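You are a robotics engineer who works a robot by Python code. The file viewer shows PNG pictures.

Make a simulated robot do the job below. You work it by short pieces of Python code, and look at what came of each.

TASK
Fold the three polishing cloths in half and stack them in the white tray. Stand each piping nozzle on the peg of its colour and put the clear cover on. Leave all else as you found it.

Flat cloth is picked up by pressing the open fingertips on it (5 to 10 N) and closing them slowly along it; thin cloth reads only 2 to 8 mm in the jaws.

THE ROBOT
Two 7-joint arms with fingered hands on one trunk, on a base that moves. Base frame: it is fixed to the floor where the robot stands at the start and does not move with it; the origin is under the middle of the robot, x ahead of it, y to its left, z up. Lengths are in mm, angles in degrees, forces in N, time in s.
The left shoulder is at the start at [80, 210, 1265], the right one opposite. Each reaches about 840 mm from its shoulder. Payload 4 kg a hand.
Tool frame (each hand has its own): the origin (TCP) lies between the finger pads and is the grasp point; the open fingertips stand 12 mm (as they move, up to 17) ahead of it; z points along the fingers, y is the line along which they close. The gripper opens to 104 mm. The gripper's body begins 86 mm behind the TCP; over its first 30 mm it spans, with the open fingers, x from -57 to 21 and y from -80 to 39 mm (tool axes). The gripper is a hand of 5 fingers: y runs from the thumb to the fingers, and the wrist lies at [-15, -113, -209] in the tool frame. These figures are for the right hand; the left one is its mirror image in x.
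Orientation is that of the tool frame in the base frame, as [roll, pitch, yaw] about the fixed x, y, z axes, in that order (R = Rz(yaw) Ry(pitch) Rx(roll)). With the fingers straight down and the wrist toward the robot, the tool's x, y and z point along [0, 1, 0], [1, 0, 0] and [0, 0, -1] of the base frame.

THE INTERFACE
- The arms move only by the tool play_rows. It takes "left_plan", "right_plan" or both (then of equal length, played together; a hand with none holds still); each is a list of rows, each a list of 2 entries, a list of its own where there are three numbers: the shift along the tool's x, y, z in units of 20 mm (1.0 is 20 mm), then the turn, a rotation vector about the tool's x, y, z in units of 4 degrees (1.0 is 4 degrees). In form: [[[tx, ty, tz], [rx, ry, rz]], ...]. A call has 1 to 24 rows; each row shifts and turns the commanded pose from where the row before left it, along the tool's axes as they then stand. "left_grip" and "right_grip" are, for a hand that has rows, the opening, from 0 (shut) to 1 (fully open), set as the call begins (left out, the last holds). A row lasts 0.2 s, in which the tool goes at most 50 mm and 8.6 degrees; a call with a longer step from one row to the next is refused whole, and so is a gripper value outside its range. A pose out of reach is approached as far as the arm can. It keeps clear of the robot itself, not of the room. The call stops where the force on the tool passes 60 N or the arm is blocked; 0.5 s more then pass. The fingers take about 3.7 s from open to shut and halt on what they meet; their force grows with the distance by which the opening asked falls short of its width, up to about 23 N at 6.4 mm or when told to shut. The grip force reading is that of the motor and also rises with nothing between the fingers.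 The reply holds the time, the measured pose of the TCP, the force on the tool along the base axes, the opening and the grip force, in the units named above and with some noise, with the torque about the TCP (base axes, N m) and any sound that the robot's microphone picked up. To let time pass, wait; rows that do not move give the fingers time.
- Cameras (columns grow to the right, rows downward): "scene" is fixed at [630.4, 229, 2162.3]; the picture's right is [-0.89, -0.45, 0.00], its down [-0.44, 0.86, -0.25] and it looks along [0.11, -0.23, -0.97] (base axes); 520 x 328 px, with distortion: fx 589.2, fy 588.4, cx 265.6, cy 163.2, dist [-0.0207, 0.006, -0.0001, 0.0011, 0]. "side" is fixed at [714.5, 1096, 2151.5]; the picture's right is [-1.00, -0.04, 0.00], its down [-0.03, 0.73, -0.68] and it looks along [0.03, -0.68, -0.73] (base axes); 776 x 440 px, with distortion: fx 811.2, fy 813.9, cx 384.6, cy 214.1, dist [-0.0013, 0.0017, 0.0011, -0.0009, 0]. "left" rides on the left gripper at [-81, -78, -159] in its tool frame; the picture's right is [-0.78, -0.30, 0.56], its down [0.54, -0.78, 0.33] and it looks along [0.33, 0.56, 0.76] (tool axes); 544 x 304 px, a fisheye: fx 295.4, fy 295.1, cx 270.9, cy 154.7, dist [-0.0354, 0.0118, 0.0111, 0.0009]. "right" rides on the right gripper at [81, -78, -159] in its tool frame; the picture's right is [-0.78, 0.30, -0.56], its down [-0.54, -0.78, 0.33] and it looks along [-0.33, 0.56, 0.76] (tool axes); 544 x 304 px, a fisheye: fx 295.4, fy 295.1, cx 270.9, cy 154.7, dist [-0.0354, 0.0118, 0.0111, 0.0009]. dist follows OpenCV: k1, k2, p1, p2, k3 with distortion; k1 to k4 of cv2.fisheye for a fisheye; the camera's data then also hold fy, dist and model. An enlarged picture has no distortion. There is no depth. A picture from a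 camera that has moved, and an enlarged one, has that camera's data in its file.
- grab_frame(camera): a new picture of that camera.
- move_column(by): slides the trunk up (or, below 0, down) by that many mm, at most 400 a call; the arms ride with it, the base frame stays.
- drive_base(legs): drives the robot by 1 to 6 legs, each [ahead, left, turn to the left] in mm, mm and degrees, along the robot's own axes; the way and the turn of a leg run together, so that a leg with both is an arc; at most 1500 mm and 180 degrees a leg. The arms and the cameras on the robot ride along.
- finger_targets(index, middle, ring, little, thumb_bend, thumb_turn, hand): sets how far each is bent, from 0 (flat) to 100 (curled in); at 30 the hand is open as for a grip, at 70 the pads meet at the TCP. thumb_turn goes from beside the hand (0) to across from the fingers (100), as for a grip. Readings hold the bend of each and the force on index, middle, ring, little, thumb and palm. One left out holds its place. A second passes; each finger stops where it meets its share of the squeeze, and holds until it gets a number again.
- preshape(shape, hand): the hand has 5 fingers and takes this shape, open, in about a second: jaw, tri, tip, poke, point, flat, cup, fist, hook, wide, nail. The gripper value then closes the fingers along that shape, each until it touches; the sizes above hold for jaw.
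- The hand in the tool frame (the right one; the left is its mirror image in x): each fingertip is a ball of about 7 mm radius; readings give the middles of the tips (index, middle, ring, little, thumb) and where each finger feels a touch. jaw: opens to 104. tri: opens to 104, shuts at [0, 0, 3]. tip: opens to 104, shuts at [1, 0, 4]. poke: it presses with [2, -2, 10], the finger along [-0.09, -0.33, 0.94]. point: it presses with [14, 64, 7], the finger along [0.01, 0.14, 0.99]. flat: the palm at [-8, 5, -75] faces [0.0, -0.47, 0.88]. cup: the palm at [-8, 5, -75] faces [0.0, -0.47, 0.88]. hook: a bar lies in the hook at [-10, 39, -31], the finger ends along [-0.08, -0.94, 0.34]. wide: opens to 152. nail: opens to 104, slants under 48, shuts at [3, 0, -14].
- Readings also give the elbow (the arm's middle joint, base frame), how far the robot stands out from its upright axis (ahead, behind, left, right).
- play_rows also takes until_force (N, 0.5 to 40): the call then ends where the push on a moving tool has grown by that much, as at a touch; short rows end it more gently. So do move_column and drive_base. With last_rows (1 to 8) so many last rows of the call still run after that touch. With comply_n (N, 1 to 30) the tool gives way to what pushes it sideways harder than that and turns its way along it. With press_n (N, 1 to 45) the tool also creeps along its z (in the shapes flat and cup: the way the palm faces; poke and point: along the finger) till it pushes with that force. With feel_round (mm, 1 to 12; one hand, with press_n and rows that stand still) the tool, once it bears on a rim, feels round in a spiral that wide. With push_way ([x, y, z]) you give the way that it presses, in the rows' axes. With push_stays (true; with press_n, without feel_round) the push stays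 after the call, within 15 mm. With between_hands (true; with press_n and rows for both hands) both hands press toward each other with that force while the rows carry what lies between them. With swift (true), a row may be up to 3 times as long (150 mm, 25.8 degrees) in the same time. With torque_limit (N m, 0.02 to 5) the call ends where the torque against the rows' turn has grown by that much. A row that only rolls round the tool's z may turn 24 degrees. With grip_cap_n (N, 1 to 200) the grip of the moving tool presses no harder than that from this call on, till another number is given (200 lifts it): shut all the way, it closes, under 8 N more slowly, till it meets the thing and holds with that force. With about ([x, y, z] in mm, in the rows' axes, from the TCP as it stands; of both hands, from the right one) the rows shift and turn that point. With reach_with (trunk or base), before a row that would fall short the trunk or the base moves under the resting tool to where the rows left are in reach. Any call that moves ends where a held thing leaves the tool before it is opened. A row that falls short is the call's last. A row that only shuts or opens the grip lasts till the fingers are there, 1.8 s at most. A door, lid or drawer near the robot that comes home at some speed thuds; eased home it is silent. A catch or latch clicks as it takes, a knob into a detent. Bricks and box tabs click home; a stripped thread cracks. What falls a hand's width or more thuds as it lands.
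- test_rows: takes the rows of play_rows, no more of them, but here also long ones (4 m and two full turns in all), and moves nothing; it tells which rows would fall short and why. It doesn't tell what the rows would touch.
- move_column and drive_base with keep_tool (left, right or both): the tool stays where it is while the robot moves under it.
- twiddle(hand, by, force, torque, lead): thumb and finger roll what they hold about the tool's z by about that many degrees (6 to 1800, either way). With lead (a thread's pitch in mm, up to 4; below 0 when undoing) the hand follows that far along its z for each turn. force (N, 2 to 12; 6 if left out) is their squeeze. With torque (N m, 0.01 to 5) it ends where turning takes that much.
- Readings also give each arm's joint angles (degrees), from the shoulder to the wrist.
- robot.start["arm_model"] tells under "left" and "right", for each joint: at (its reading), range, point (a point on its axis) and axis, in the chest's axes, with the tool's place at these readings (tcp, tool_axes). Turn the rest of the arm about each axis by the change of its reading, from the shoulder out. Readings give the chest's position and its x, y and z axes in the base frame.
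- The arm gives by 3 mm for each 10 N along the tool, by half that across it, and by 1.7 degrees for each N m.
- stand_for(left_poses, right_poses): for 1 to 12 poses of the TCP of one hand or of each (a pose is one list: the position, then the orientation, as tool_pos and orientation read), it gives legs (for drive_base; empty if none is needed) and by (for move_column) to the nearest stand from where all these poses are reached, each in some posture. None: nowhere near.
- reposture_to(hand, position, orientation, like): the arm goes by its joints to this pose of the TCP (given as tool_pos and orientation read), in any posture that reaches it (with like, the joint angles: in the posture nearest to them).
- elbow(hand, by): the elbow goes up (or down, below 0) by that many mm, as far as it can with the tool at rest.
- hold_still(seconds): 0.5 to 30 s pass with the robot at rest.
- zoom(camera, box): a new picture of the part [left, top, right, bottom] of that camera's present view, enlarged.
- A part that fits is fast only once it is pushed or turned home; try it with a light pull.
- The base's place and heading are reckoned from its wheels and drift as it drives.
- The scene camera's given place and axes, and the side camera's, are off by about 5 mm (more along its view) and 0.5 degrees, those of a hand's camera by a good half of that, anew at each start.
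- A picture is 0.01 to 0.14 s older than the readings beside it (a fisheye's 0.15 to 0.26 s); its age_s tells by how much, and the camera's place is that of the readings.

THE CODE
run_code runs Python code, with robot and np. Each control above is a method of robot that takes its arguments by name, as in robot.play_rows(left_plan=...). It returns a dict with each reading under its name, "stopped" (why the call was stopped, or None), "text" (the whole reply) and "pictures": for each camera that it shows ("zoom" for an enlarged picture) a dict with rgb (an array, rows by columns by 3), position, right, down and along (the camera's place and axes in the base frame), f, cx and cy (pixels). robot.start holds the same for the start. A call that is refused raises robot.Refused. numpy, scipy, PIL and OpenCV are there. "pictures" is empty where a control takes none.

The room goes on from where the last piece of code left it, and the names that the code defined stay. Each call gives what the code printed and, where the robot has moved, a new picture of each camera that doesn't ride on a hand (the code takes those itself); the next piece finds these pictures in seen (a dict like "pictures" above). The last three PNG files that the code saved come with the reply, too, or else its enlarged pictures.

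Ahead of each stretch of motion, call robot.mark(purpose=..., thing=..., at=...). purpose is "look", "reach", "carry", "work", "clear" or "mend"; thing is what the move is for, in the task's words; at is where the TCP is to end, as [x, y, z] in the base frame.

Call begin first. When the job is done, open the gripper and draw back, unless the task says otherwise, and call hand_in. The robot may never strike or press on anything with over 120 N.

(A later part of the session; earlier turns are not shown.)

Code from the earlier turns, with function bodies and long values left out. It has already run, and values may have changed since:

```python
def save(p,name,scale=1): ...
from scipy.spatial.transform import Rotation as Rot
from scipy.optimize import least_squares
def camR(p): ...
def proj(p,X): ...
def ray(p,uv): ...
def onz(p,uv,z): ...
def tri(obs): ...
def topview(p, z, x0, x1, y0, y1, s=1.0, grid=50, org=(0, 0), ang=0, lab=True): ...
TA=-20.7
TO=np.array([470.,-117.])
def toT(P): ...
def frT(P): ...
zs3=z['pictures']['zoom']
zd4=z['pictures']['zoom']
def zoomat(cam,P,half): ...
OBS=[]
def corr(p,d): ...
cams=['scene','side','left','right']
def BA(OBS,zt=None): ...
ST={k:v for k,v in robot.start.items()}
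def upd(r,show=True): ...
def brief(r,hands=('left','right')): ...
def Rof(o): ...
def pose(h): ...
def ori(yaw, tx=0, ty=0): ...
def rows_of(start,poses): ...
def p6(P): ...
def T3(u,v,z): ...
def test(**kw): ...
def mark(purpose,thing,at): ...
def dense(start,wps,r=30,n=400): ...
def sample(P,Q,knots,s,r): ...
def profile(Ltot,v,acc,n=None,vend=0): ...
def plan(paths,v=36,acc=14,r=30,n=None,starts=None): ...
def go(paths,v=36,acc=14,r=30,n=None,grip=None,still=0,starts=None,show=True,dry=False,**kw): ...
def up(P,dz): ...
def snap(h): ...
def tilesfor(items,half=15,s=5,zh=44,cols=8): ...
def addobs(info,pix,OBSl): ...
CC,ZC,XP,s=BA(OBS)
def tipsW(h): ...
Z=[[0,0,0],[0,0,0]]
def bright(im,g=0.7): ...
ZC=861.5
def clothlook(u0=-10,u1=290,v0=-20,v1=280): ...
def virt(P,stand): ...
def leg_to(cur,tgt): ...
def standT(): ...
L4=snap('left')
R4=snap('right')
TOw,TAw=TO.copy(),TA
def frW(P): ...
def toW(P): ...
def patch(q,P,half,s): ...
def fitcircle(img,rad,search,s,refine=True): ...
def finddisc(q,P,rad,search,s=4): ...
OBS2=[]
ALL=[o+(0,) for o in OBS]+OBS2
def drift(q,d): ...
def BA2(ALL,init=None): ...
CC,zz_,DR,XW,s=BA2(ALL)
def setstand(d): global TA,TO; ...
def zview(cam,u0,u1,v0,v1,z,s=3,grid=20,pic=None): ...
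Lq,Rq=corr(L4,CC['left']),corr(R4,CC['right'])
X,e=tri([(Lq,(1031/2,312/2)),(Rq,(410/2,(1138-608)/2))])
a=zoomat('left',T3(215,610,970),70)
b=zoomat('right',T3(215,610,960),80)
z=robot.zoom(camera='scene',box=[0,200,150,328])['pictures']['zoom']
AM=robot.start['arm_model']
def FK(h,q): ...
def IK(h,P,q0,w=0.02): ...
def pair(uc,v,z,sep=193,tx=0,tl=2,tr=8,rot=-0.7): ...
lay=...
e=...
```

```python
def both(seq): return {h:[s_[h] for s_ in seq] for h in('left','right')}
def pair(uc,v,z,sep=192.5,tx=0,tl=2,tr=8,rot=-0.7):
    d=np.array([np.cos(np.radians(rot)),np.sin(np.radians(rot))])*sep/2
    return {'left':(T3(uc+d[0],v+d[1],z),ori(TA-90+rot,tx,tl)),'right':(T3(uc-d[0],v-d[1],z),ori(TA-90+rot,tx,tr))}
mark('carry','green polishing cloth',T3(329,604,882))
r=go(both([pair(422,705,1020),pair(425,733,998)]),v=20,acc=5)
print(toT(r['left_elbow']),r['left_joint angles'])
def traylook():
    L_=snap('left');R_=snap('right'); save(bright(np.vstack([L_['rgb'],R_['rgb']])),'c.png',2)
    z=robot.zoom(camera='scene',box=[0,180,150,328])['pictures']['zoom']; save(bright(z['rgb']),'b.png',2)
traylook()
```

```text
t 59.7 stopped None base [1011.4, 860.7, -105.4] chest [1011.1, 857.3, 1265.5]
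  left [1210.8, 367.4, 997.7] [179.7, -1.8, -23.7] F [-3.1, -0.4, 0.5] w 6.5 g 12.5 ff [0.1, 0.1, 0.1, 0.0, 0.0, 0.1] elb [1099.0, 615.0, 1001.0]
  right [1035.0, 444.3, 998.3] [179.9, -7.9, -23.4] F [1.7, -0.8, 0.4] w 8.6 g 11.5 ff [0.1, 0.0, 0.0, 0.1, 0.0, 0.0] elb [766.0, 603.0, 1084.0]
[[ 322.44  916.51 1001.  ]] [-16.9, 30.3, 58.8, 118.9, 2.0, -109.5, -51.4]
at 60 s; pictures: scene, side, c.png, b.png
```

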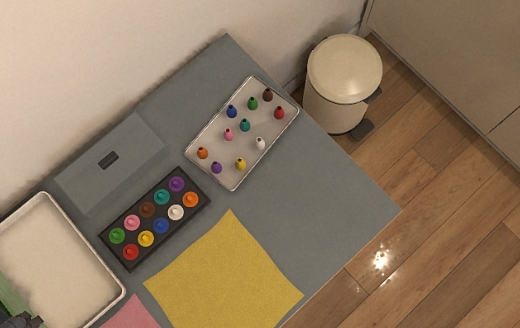

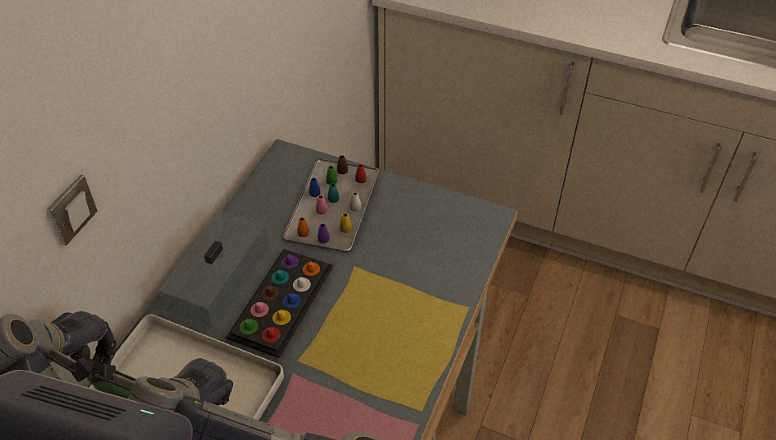

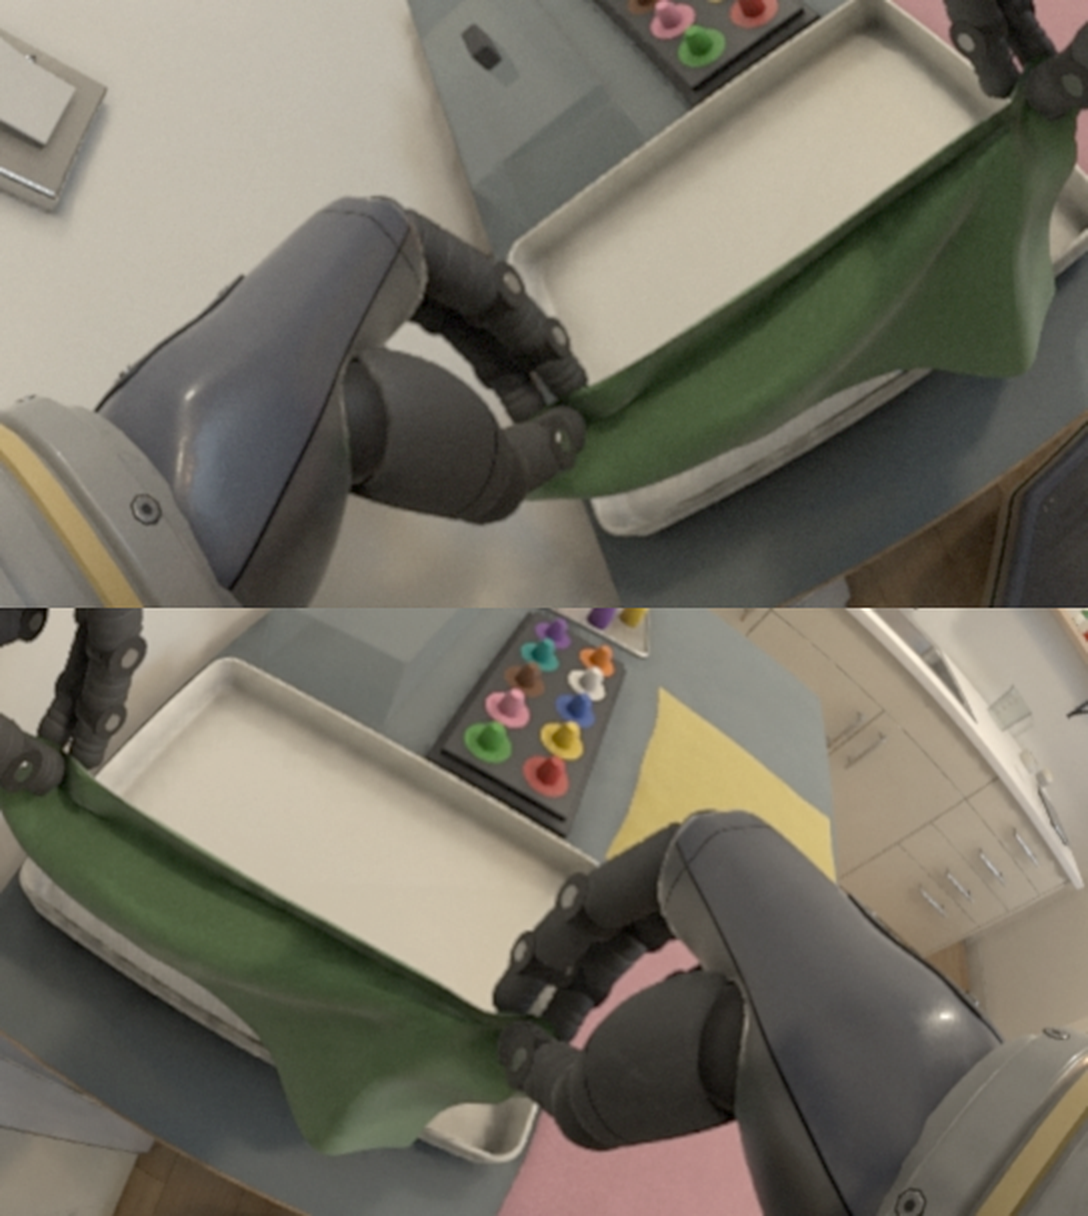

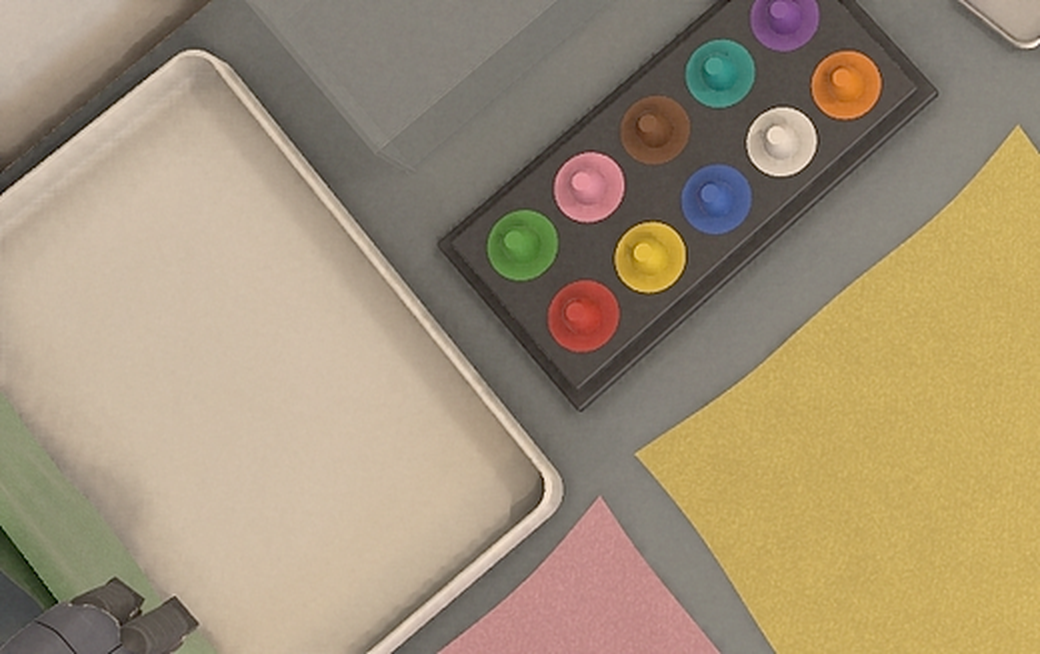

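```python
r=go(both([pair(425,715,981),pair(425,682,962),pair(425,648,934,tx=-5)]),v=10,acc=4,r=15)
traylook()
```

```text
t 63.5 stopped None base [1011.4, 860.7, -105.4] chest [1010.9, 857.1, 1265.9]
  left [1177.6, 289.2, 933.5] [175.5, -2.1, -23.2] F [-2.4, 0.3, 1.2] w 6.5 g 12.6 ff [0.0, 0.0, 0.0, 0.0, 0.0, 0.1] elb [1096.0, 635.0, 996.0]
  right [1000.9, 366.5, 933.1] [175.2, -8.0, -22.7] F [2.5, -0.8, 0.6] w 8.6 g 12.1 ff [0.0, 0.1, 0.0, 0.0, 0.1, 0.0] elb [739.0, 617.0, 1071.0]
at 64 s; pictures: scene, side, c.png, b.png
```

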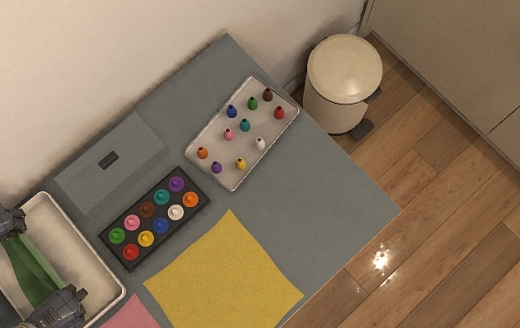

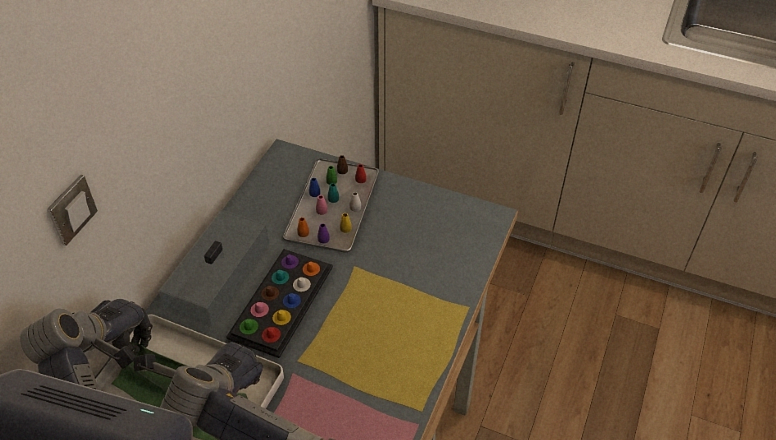

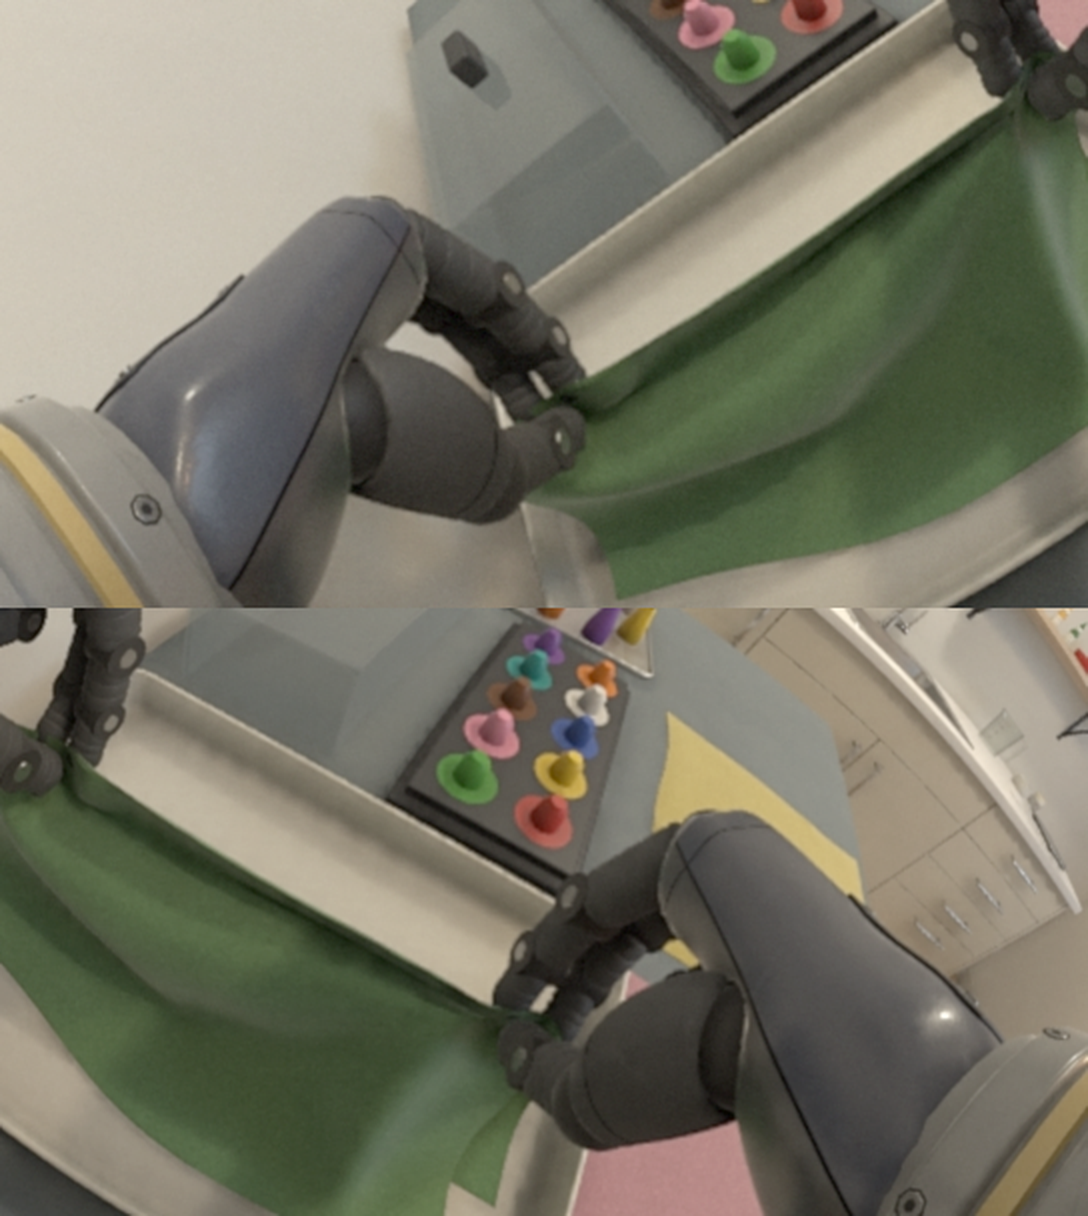

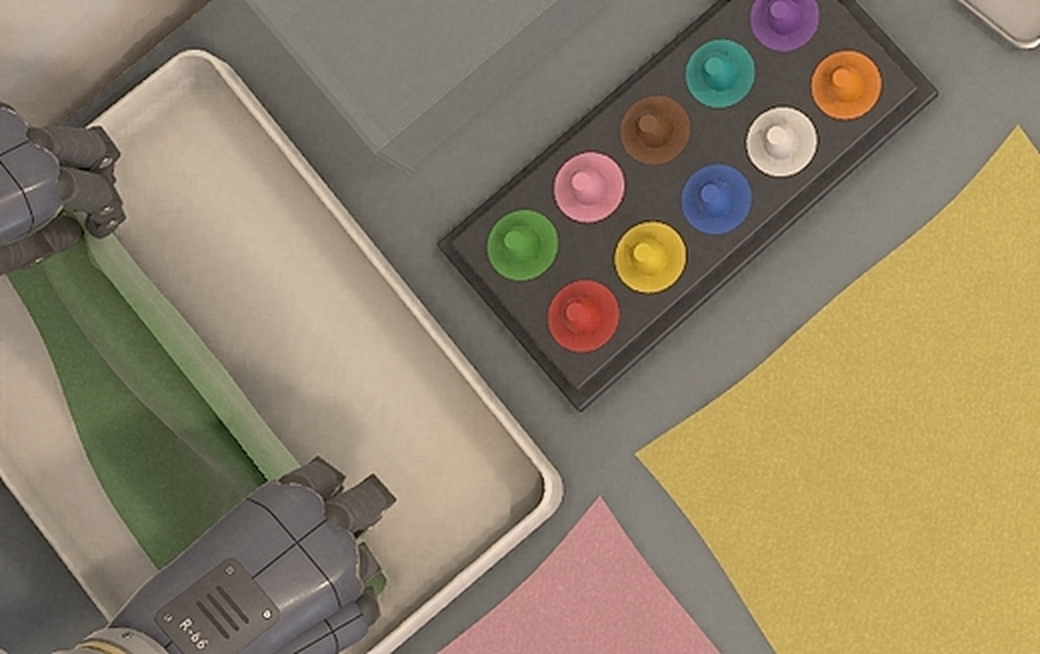

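```python
r=go(both([pair(425,618,903,tx=-9),pair(425,602,883,tx=-12)]),v=10,acc=4,r=15)
traylook()
save(np.hstack([zview(c,260,600,540,780,866,2,20) for c in('scene','left','right')]),'a.png')
```

```text
t 66.0 stopped None base [1011.4, 860.7, -105.4] chest [1010.9, 857.2, 1266.3]
  left [1159.2, 246.9, 883.7] [167.8, -1.8, -23.2] F [-2.6, 1.3, 1.8] w 6.5 g 11.7 ff [0.1, 0.1, 0.0, 0.0, 0.1, 0.1] elb [1104.0, 651.0, 989.0]
  right [982.7, 323.7, 883.4] [167.8, -7.9, -22.1] F [2.2, -1.5, 2.5] w 8.6 g 11.7 ff [0.1, 0.1, 0.0, 0.0, 0.1, 0.0] elb [738.0, 625.0, 1064.0]
at 66 s; pictures: scene, side, c.png, b.png, a.png
```

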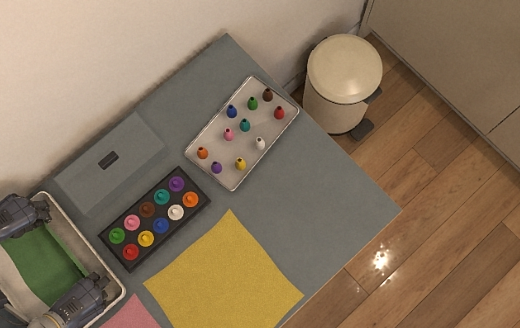

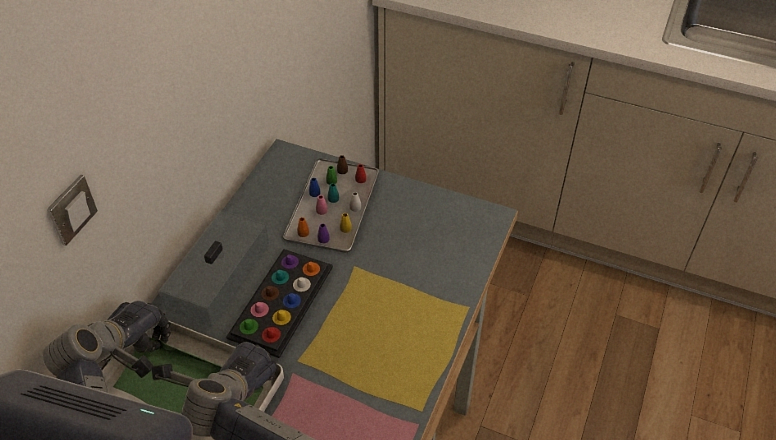

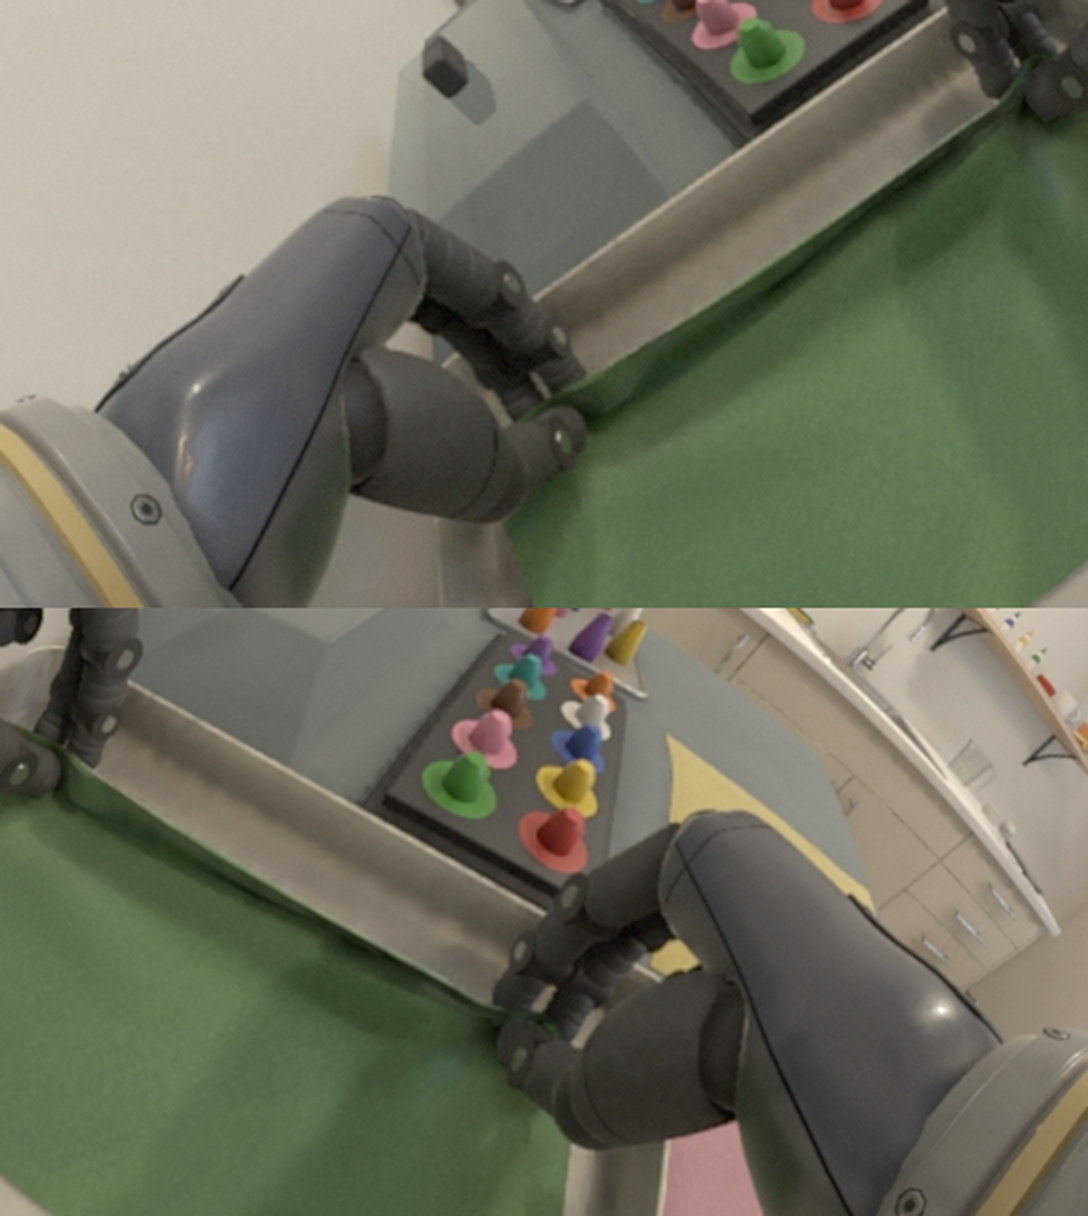

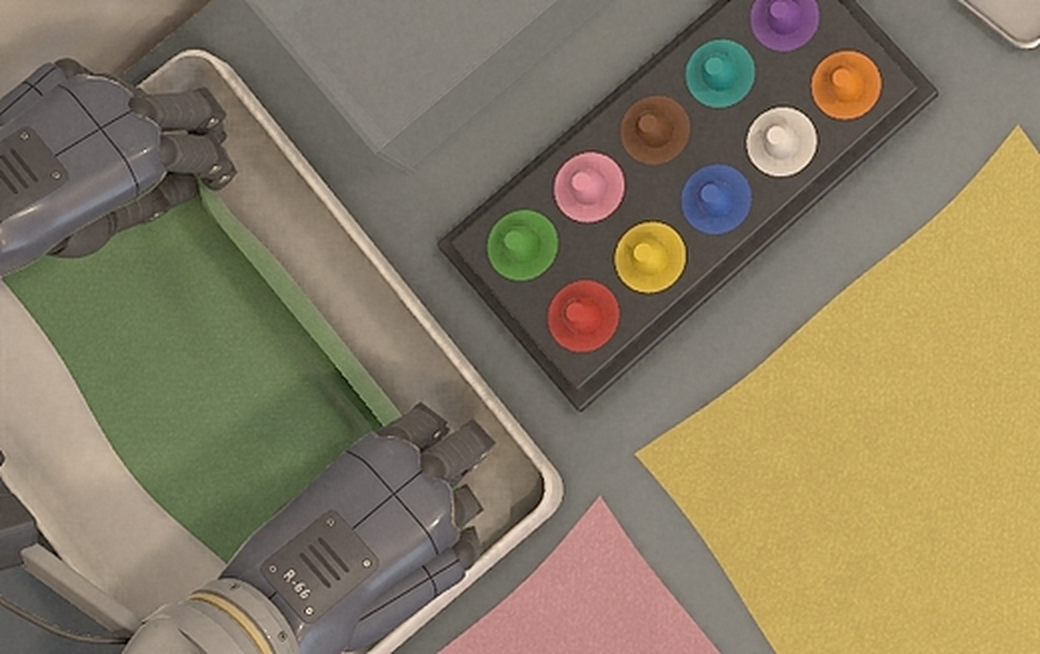

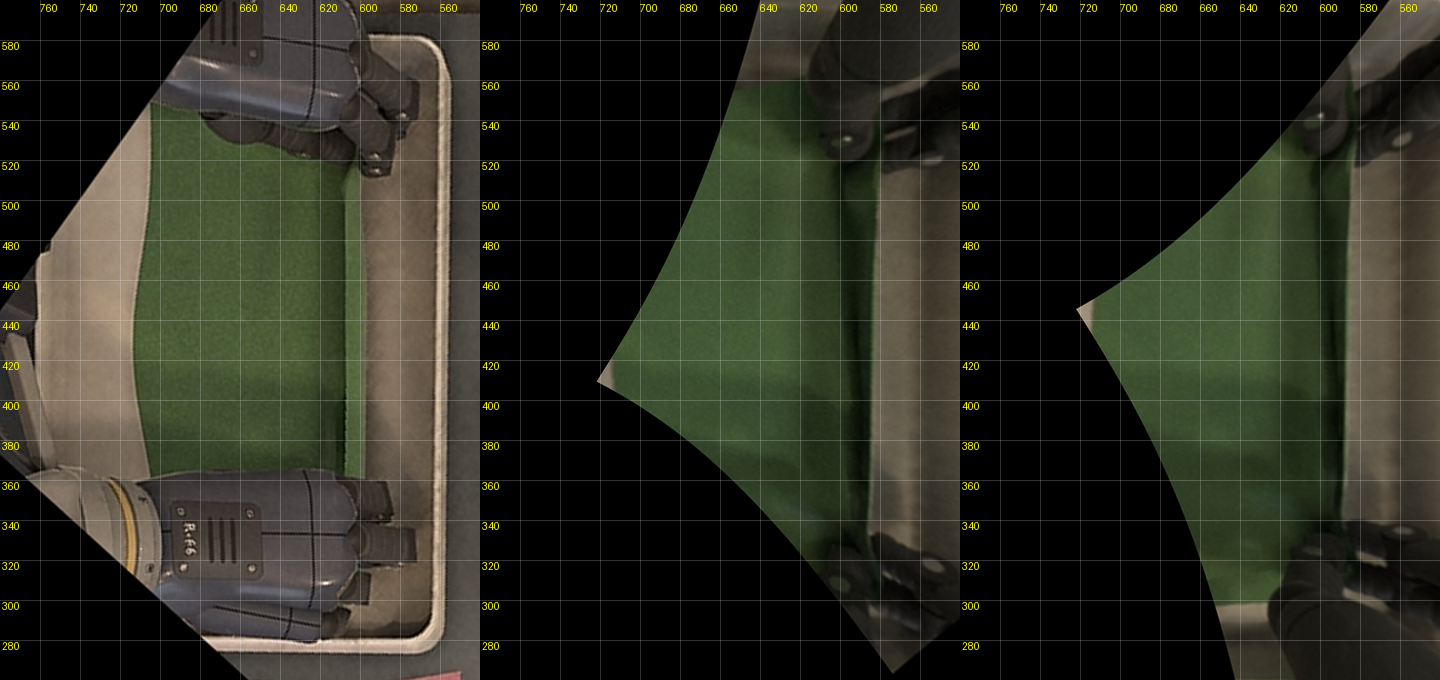

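```python
mark('clear','green polishing cloth',T3(329,595,890))
r=go(both([pair(425,595,890,tx=-3)]),v=8,acc=5,n=4,grip=0.22,still=2)
traylook()
save(np.hstack([zview(c,260,600,540,780,866,2,20) for c in('scene','left','right')]),'a.png')
```

```text
t 69.1 stopped None base [1011.4, 860.7, -105.4] chest [1010.8, 856.8, 1266.3]
  left [1156.9, 240.6, 889.8] [176.9, -2.3, -23.4] F [0.7, -0.2, 0.1] w 23.3 g 0.0 ff [0.0, 0.1, 0.0, 0.1, 0.0, 0.1] elb [1087.0, 614.0, 1007.0]
  right [979.9, 317.9, 890.3] [176.8, -7.8, -23.2] F [0.0, 0.3, 1.7] w 23.3 g 0.1 ff [0.1, 0.1, 0.0, 0.0, 0.0, 0.1] elb [738.0, 616.0, 1074.0]
at 69 s; pictures: scene, side, c.png, b.png, a.png
```

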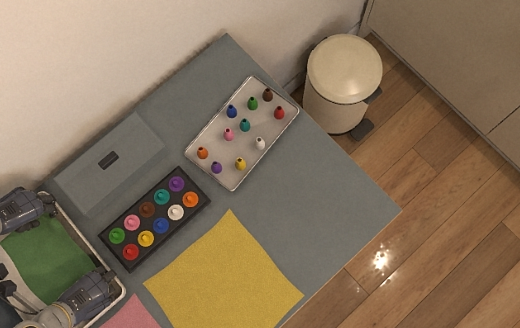

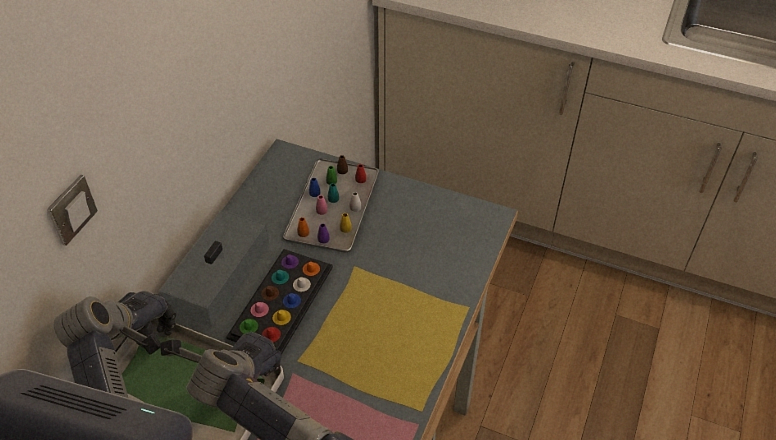

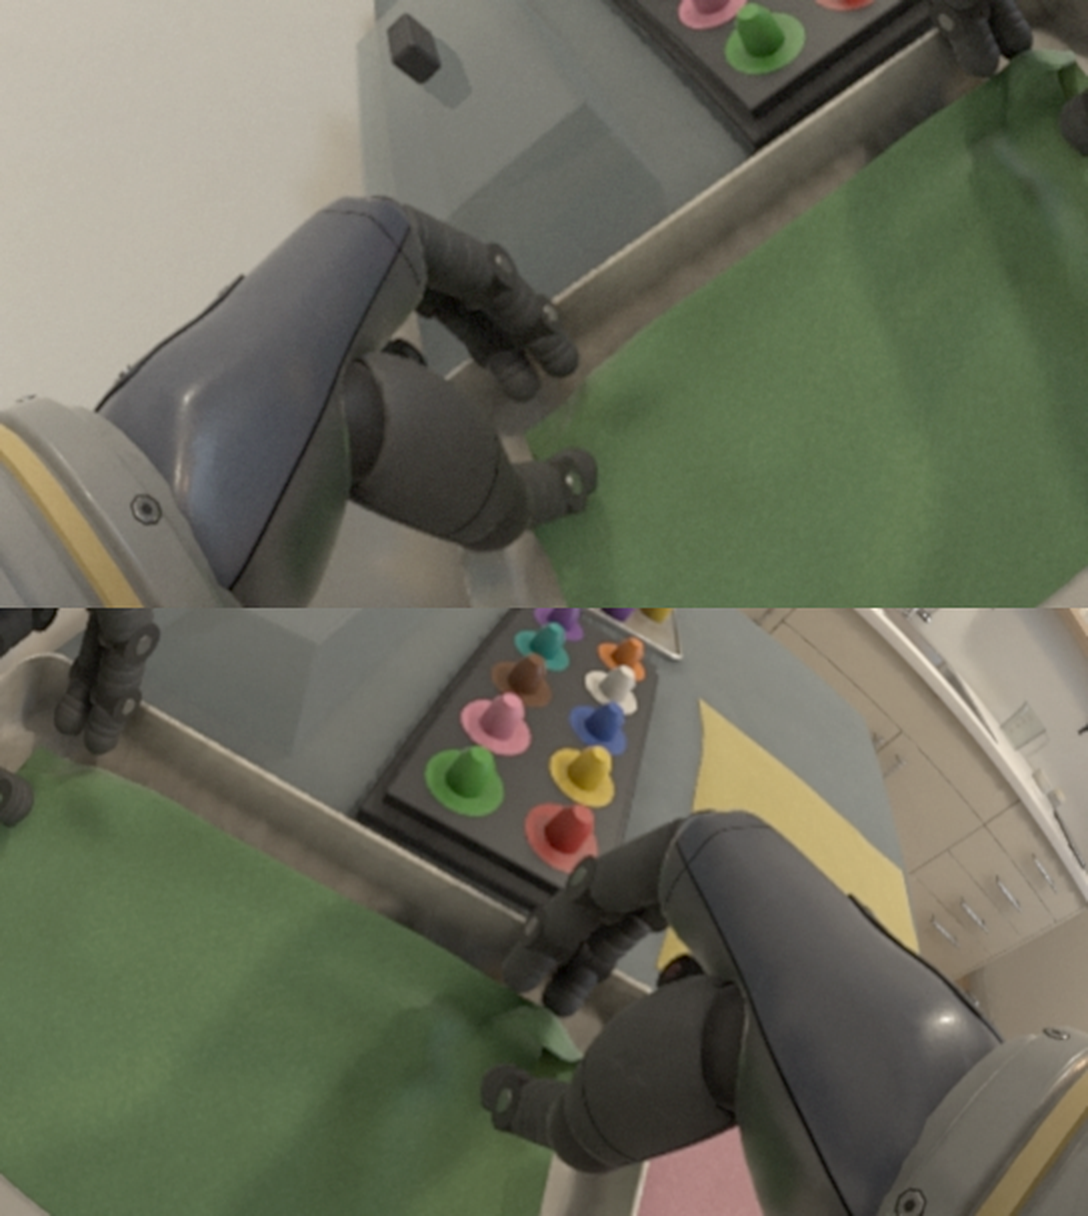

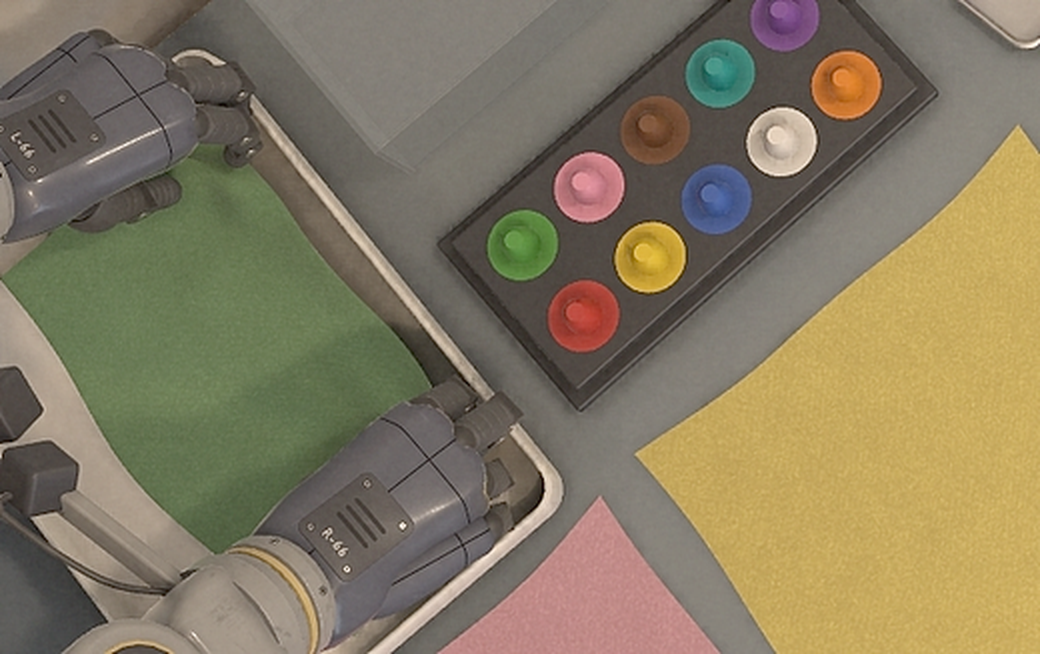

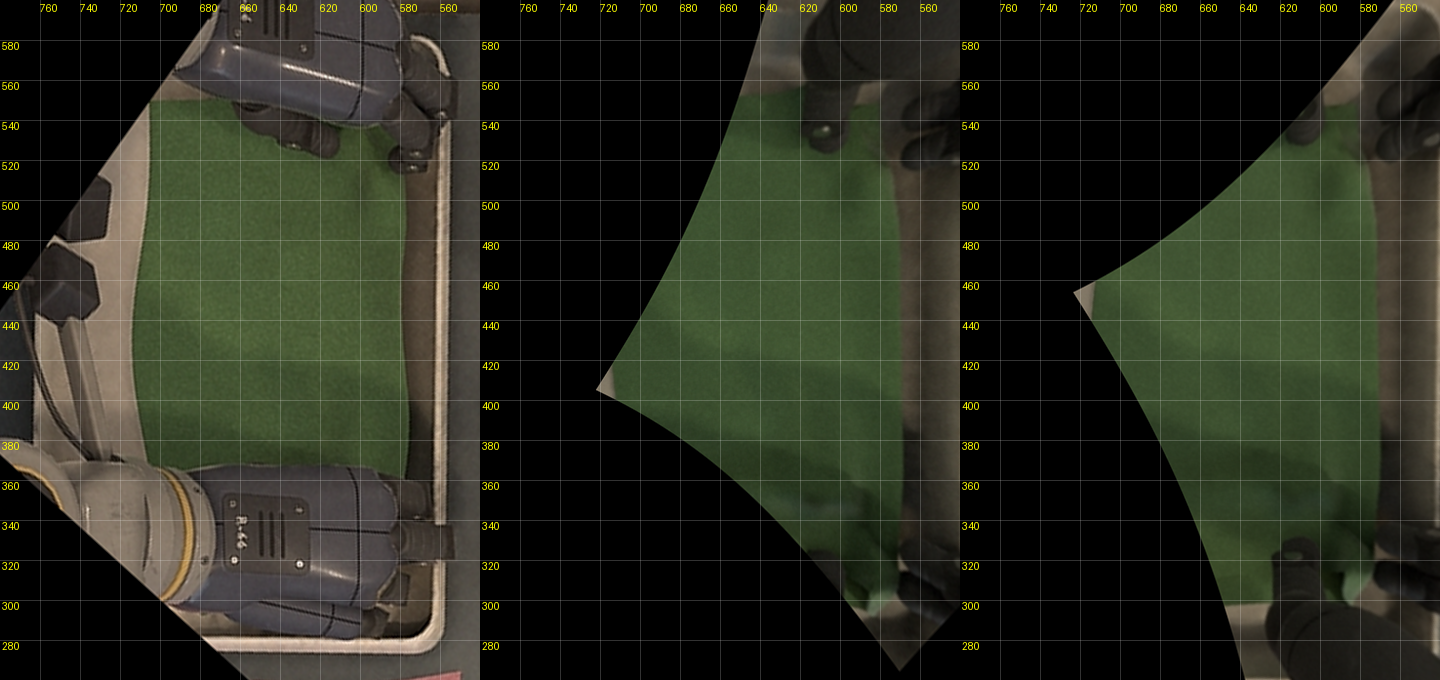

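```python
def pk(uc,v,z,sep=190,tx=-0.9,rot=0): return pair(uc,v,z,sep=sep,tx=tx,tl=-3,tr=4,rot=rot)
mark('reach','pink polishing cloth',T3(44,682,873))
r=go(both([pair(420,608,945,tx=-2),pk(138,682,965)]),v=34,acc=10,grip=0.6,r=35)
Lp=snap('left');Rp=snap('right'); save(bright(np.vstack([Lp['rgb'],Rp['rgb']])),'c.png',2)
save(np.hstack([zview(c,-10,290,530,830,ZC,2.5,20) for c in('left','right')]),'a.png')
save(np.hstack([zview(c,260,600,540,780,866,2.5,20) for c in('scene','side')]),'b.png')
```

```text
t 72.5 stopped None base [1011.4, 860.7, -105.4] chest [1009.3, 858.7, 1266.3]
  left [924.3, 434.2, 965.6] [179.2, 2.8, -23.0] F [-2.2, -1.0, 0.6] w 60.9 g 0.0 ff [0.0, 0.0, 0.0, 0.0, 0.0, 0.1] elb [1098.0, 740.0, 981.0]
  right [749.0, 507.9, 964.0] [179.1, -4.4, -22.8] F [0.4, -0.8, 0.2] w 63.2 g 0.0 ff [0.1, 0.1, 0.0, 0.0, 0.0, 0.0] elb [585.0, 831.9, 1044.0]
at 72 s; pictures: scene, side, c.png, a.png, b.png
```

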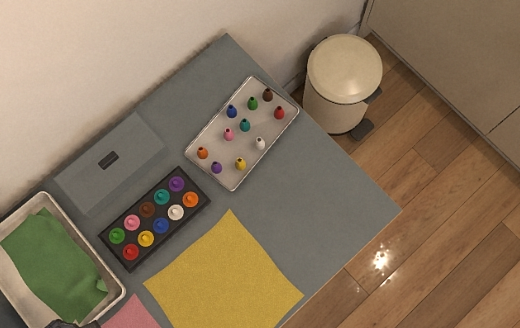

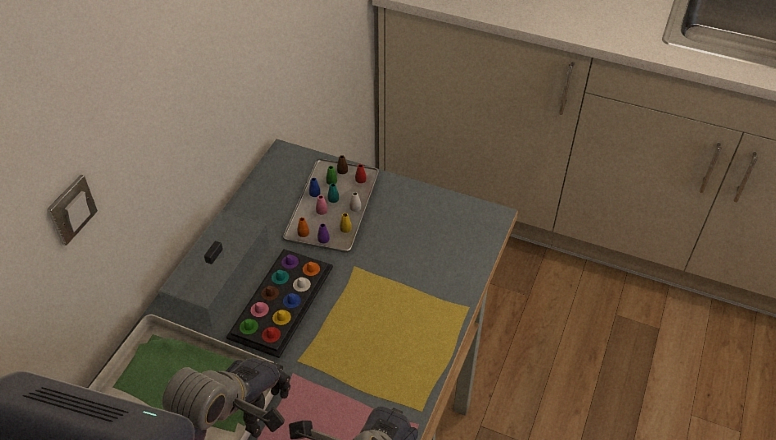

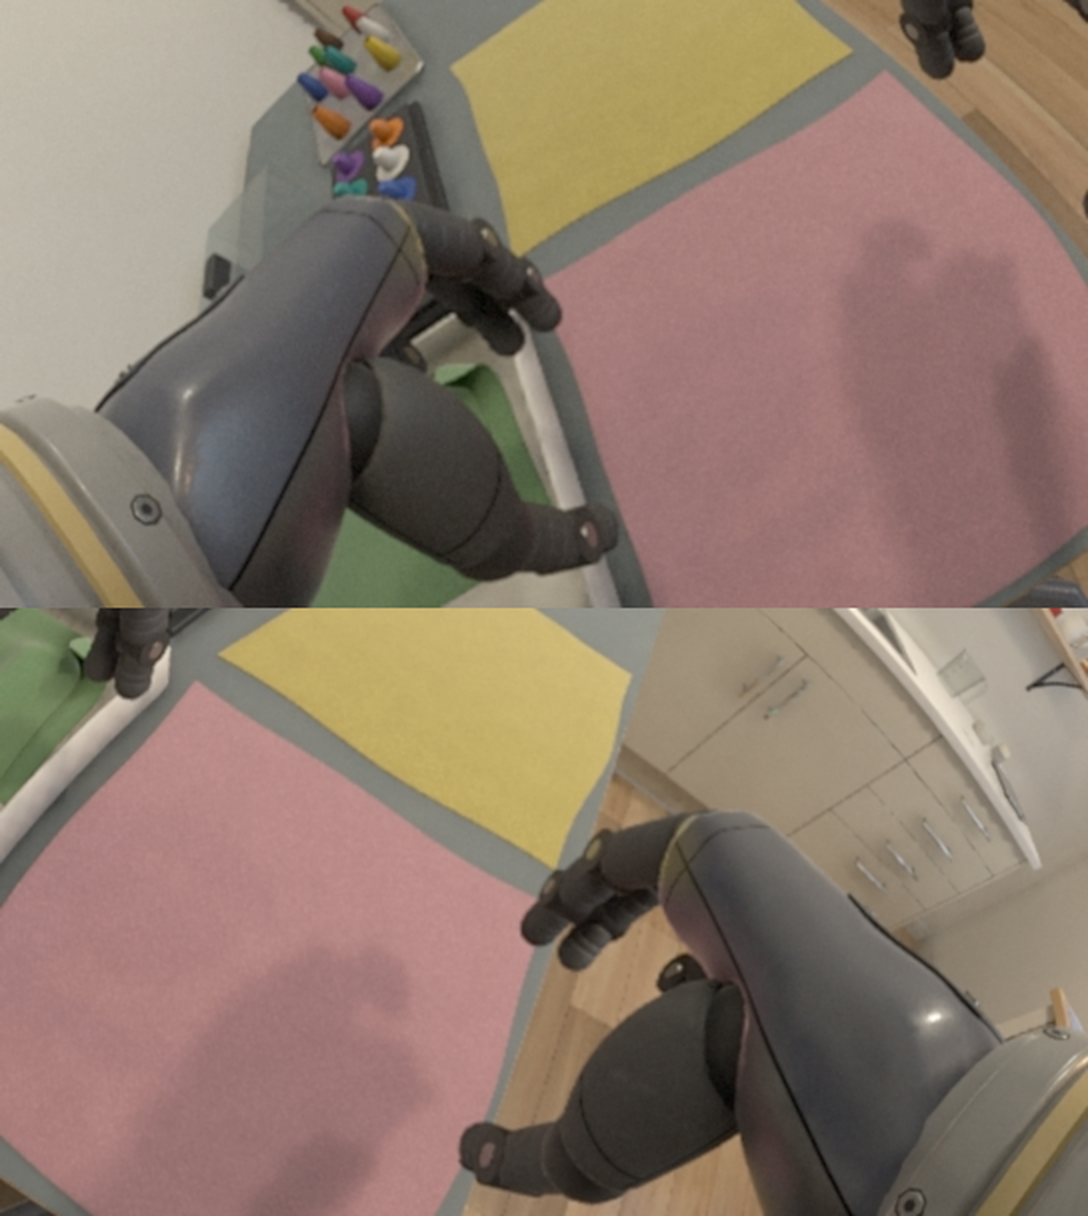

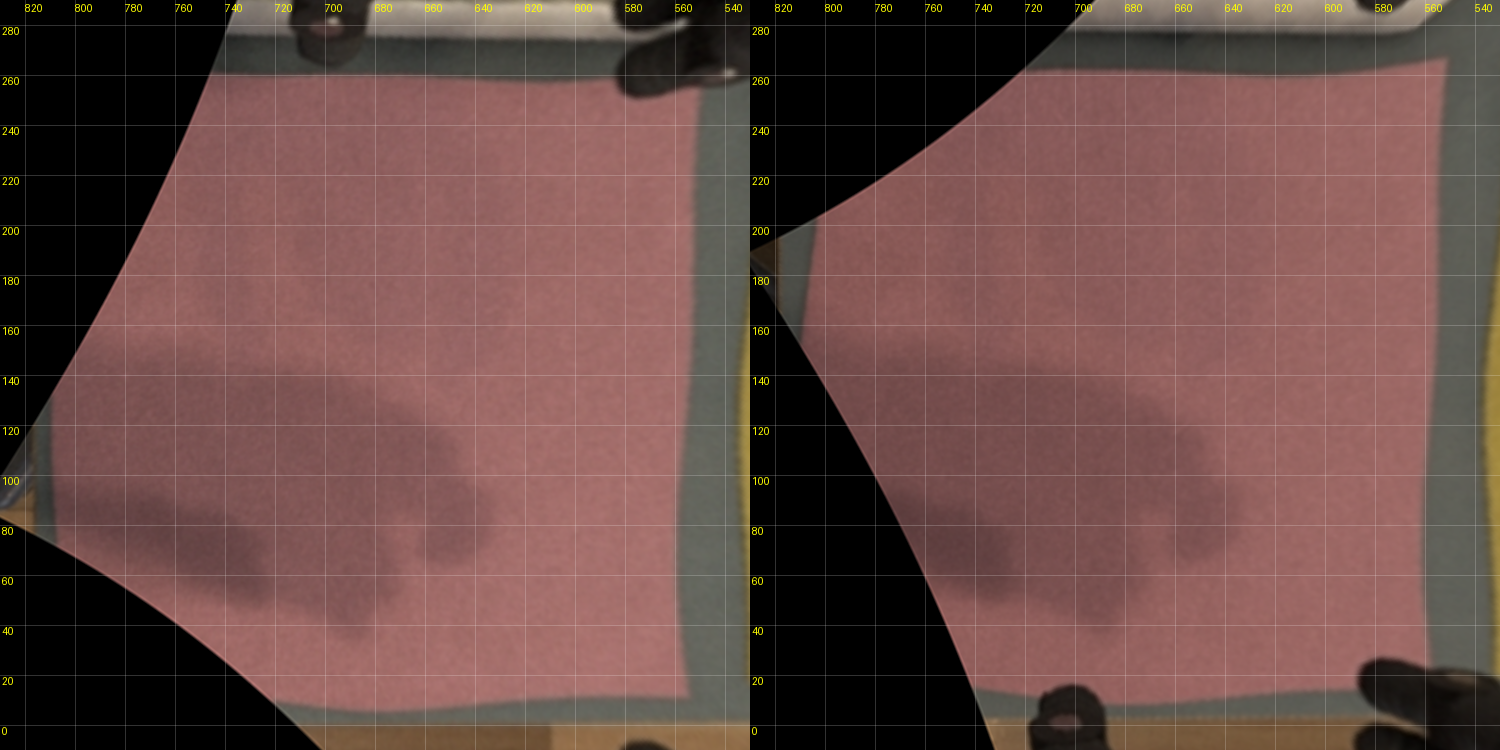

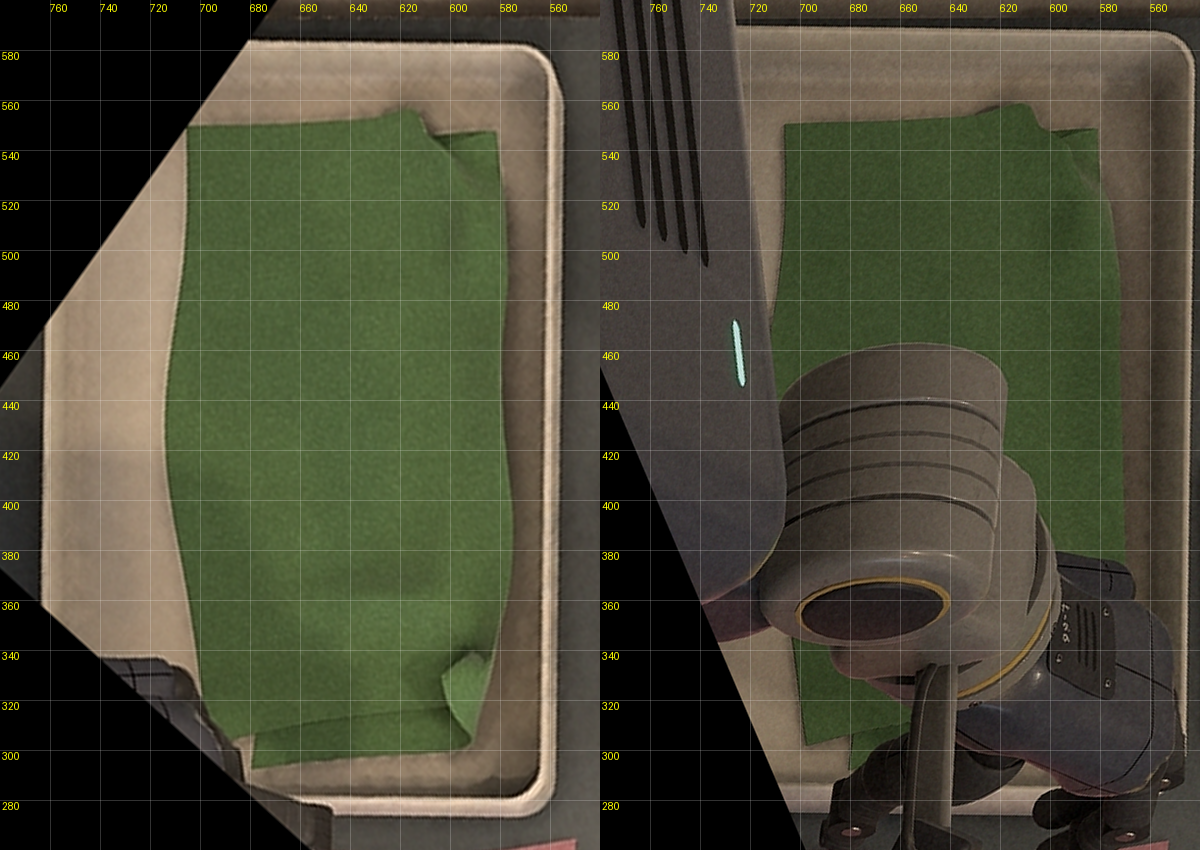

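```python
P0=pk(134,685,ZC+13.5,rot=-1.8)
r=go(both([P0]),v=26,acc=9); t0=(r['left_ft_torque'],r['right_ft_torque'])
r=upd(robot.play_rows(left_plan=[Z]*5,right_plan=[Z]*5,press_n=9))
for h,t in zip(('left','right'),t0):
    dt=pose(h)[1].inv().apply(np.array(r[h+'_ft_torque'])-t); print(h,toT(pose(h)[0]),'torque in tool axes',dt,r[h+'_fingertips'])
def rect(h,uc,vc,s=4):
    pic=zoomat(h,T3(uc,vc,ZC),130); return zview(h,uc-60,uc+60,vc-130,vc+110,ZC,s,0,pic=pic)
A0={h:zview(h,-10,290,530,830,ZC,2.5,20) for h in('left','right')}
save(np.hstack([A0['left'],A0['right']]),'a.png')
B0={'left':rect('left',200,685),'right':rect('right',70,685)}; save(np.vstack([B0['left'],B0['right']]),'b.png')
```

```text
t 75.0 stopped None base [1011.4, 860.7, -105.4] chest [1009.6, 858.8, 1266.6]
  left [923.4, 434.5, 875.7] [179.0, 3.0, -24.4] F [-1.0, -1.1, 0.7] w 60.9 g 0.1 ff [0.0, 0.1, 0.1, 0.0, 0.0, 0.0] elb [1176.9, 742.0, 967.0]
  right [749.4, 513.4, 874.8] [179.3, -3.9, -24.7] F [-0.1, 0.4, 0.2] w 63.2 g 0.0 ff [0.0, 0.1, 0.0, 0.1, 0.0, 0.0] elb [594.0, 870.0, 1038.0]
t 76.5 stopped None base [1011.4, 860.7, -105.4] chest [1010.2, 860.0, 1266.6]
  left [922.6, 434.9, 872.2] [179.1, 3.0, -24.3] F [-0.4, -0.1, 8.8] w 62.2 g 0.1 ff [0.1, 0.1, 0.1, 0.0, 0.0, 0.0] elb [1176.9, 742.0, 967.0]
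  right [749.9, 513.4, 872.1] [179.3, -4.0, -24.6] F [-0.9, 0.5, 8.7] w 62.6 g 0.0 ff [0.0, 0.0, 0.0, 0.0, 0.0, 0.1] elb [594.0, 870.0, 1038.0]
left [[229.79 682.06 872.2 ]] torque in tool axes [ 0.16  0.11 -0.03] [[-7.8, 37.8, 4.2], [8.7, 38.3, 4.1], [25.6, -7.3, -55.7], [35.6, -8.1, -62.8], [0.3, -40.3, 3.5]]
right [[ 40.16 687.36 872.1 ]] torque in tool axes [ 0.37  0.01 -0.17] [[9.7, 38.0, 3.3], [-9.9, 38.0, 4.6], [-25.1, -6.4, -54.6], [-35.9, -8.0, -61.6], [0.1, -39.8, 3.6]]
at 76 s; pictures: scene, side, a.png, b.png
```

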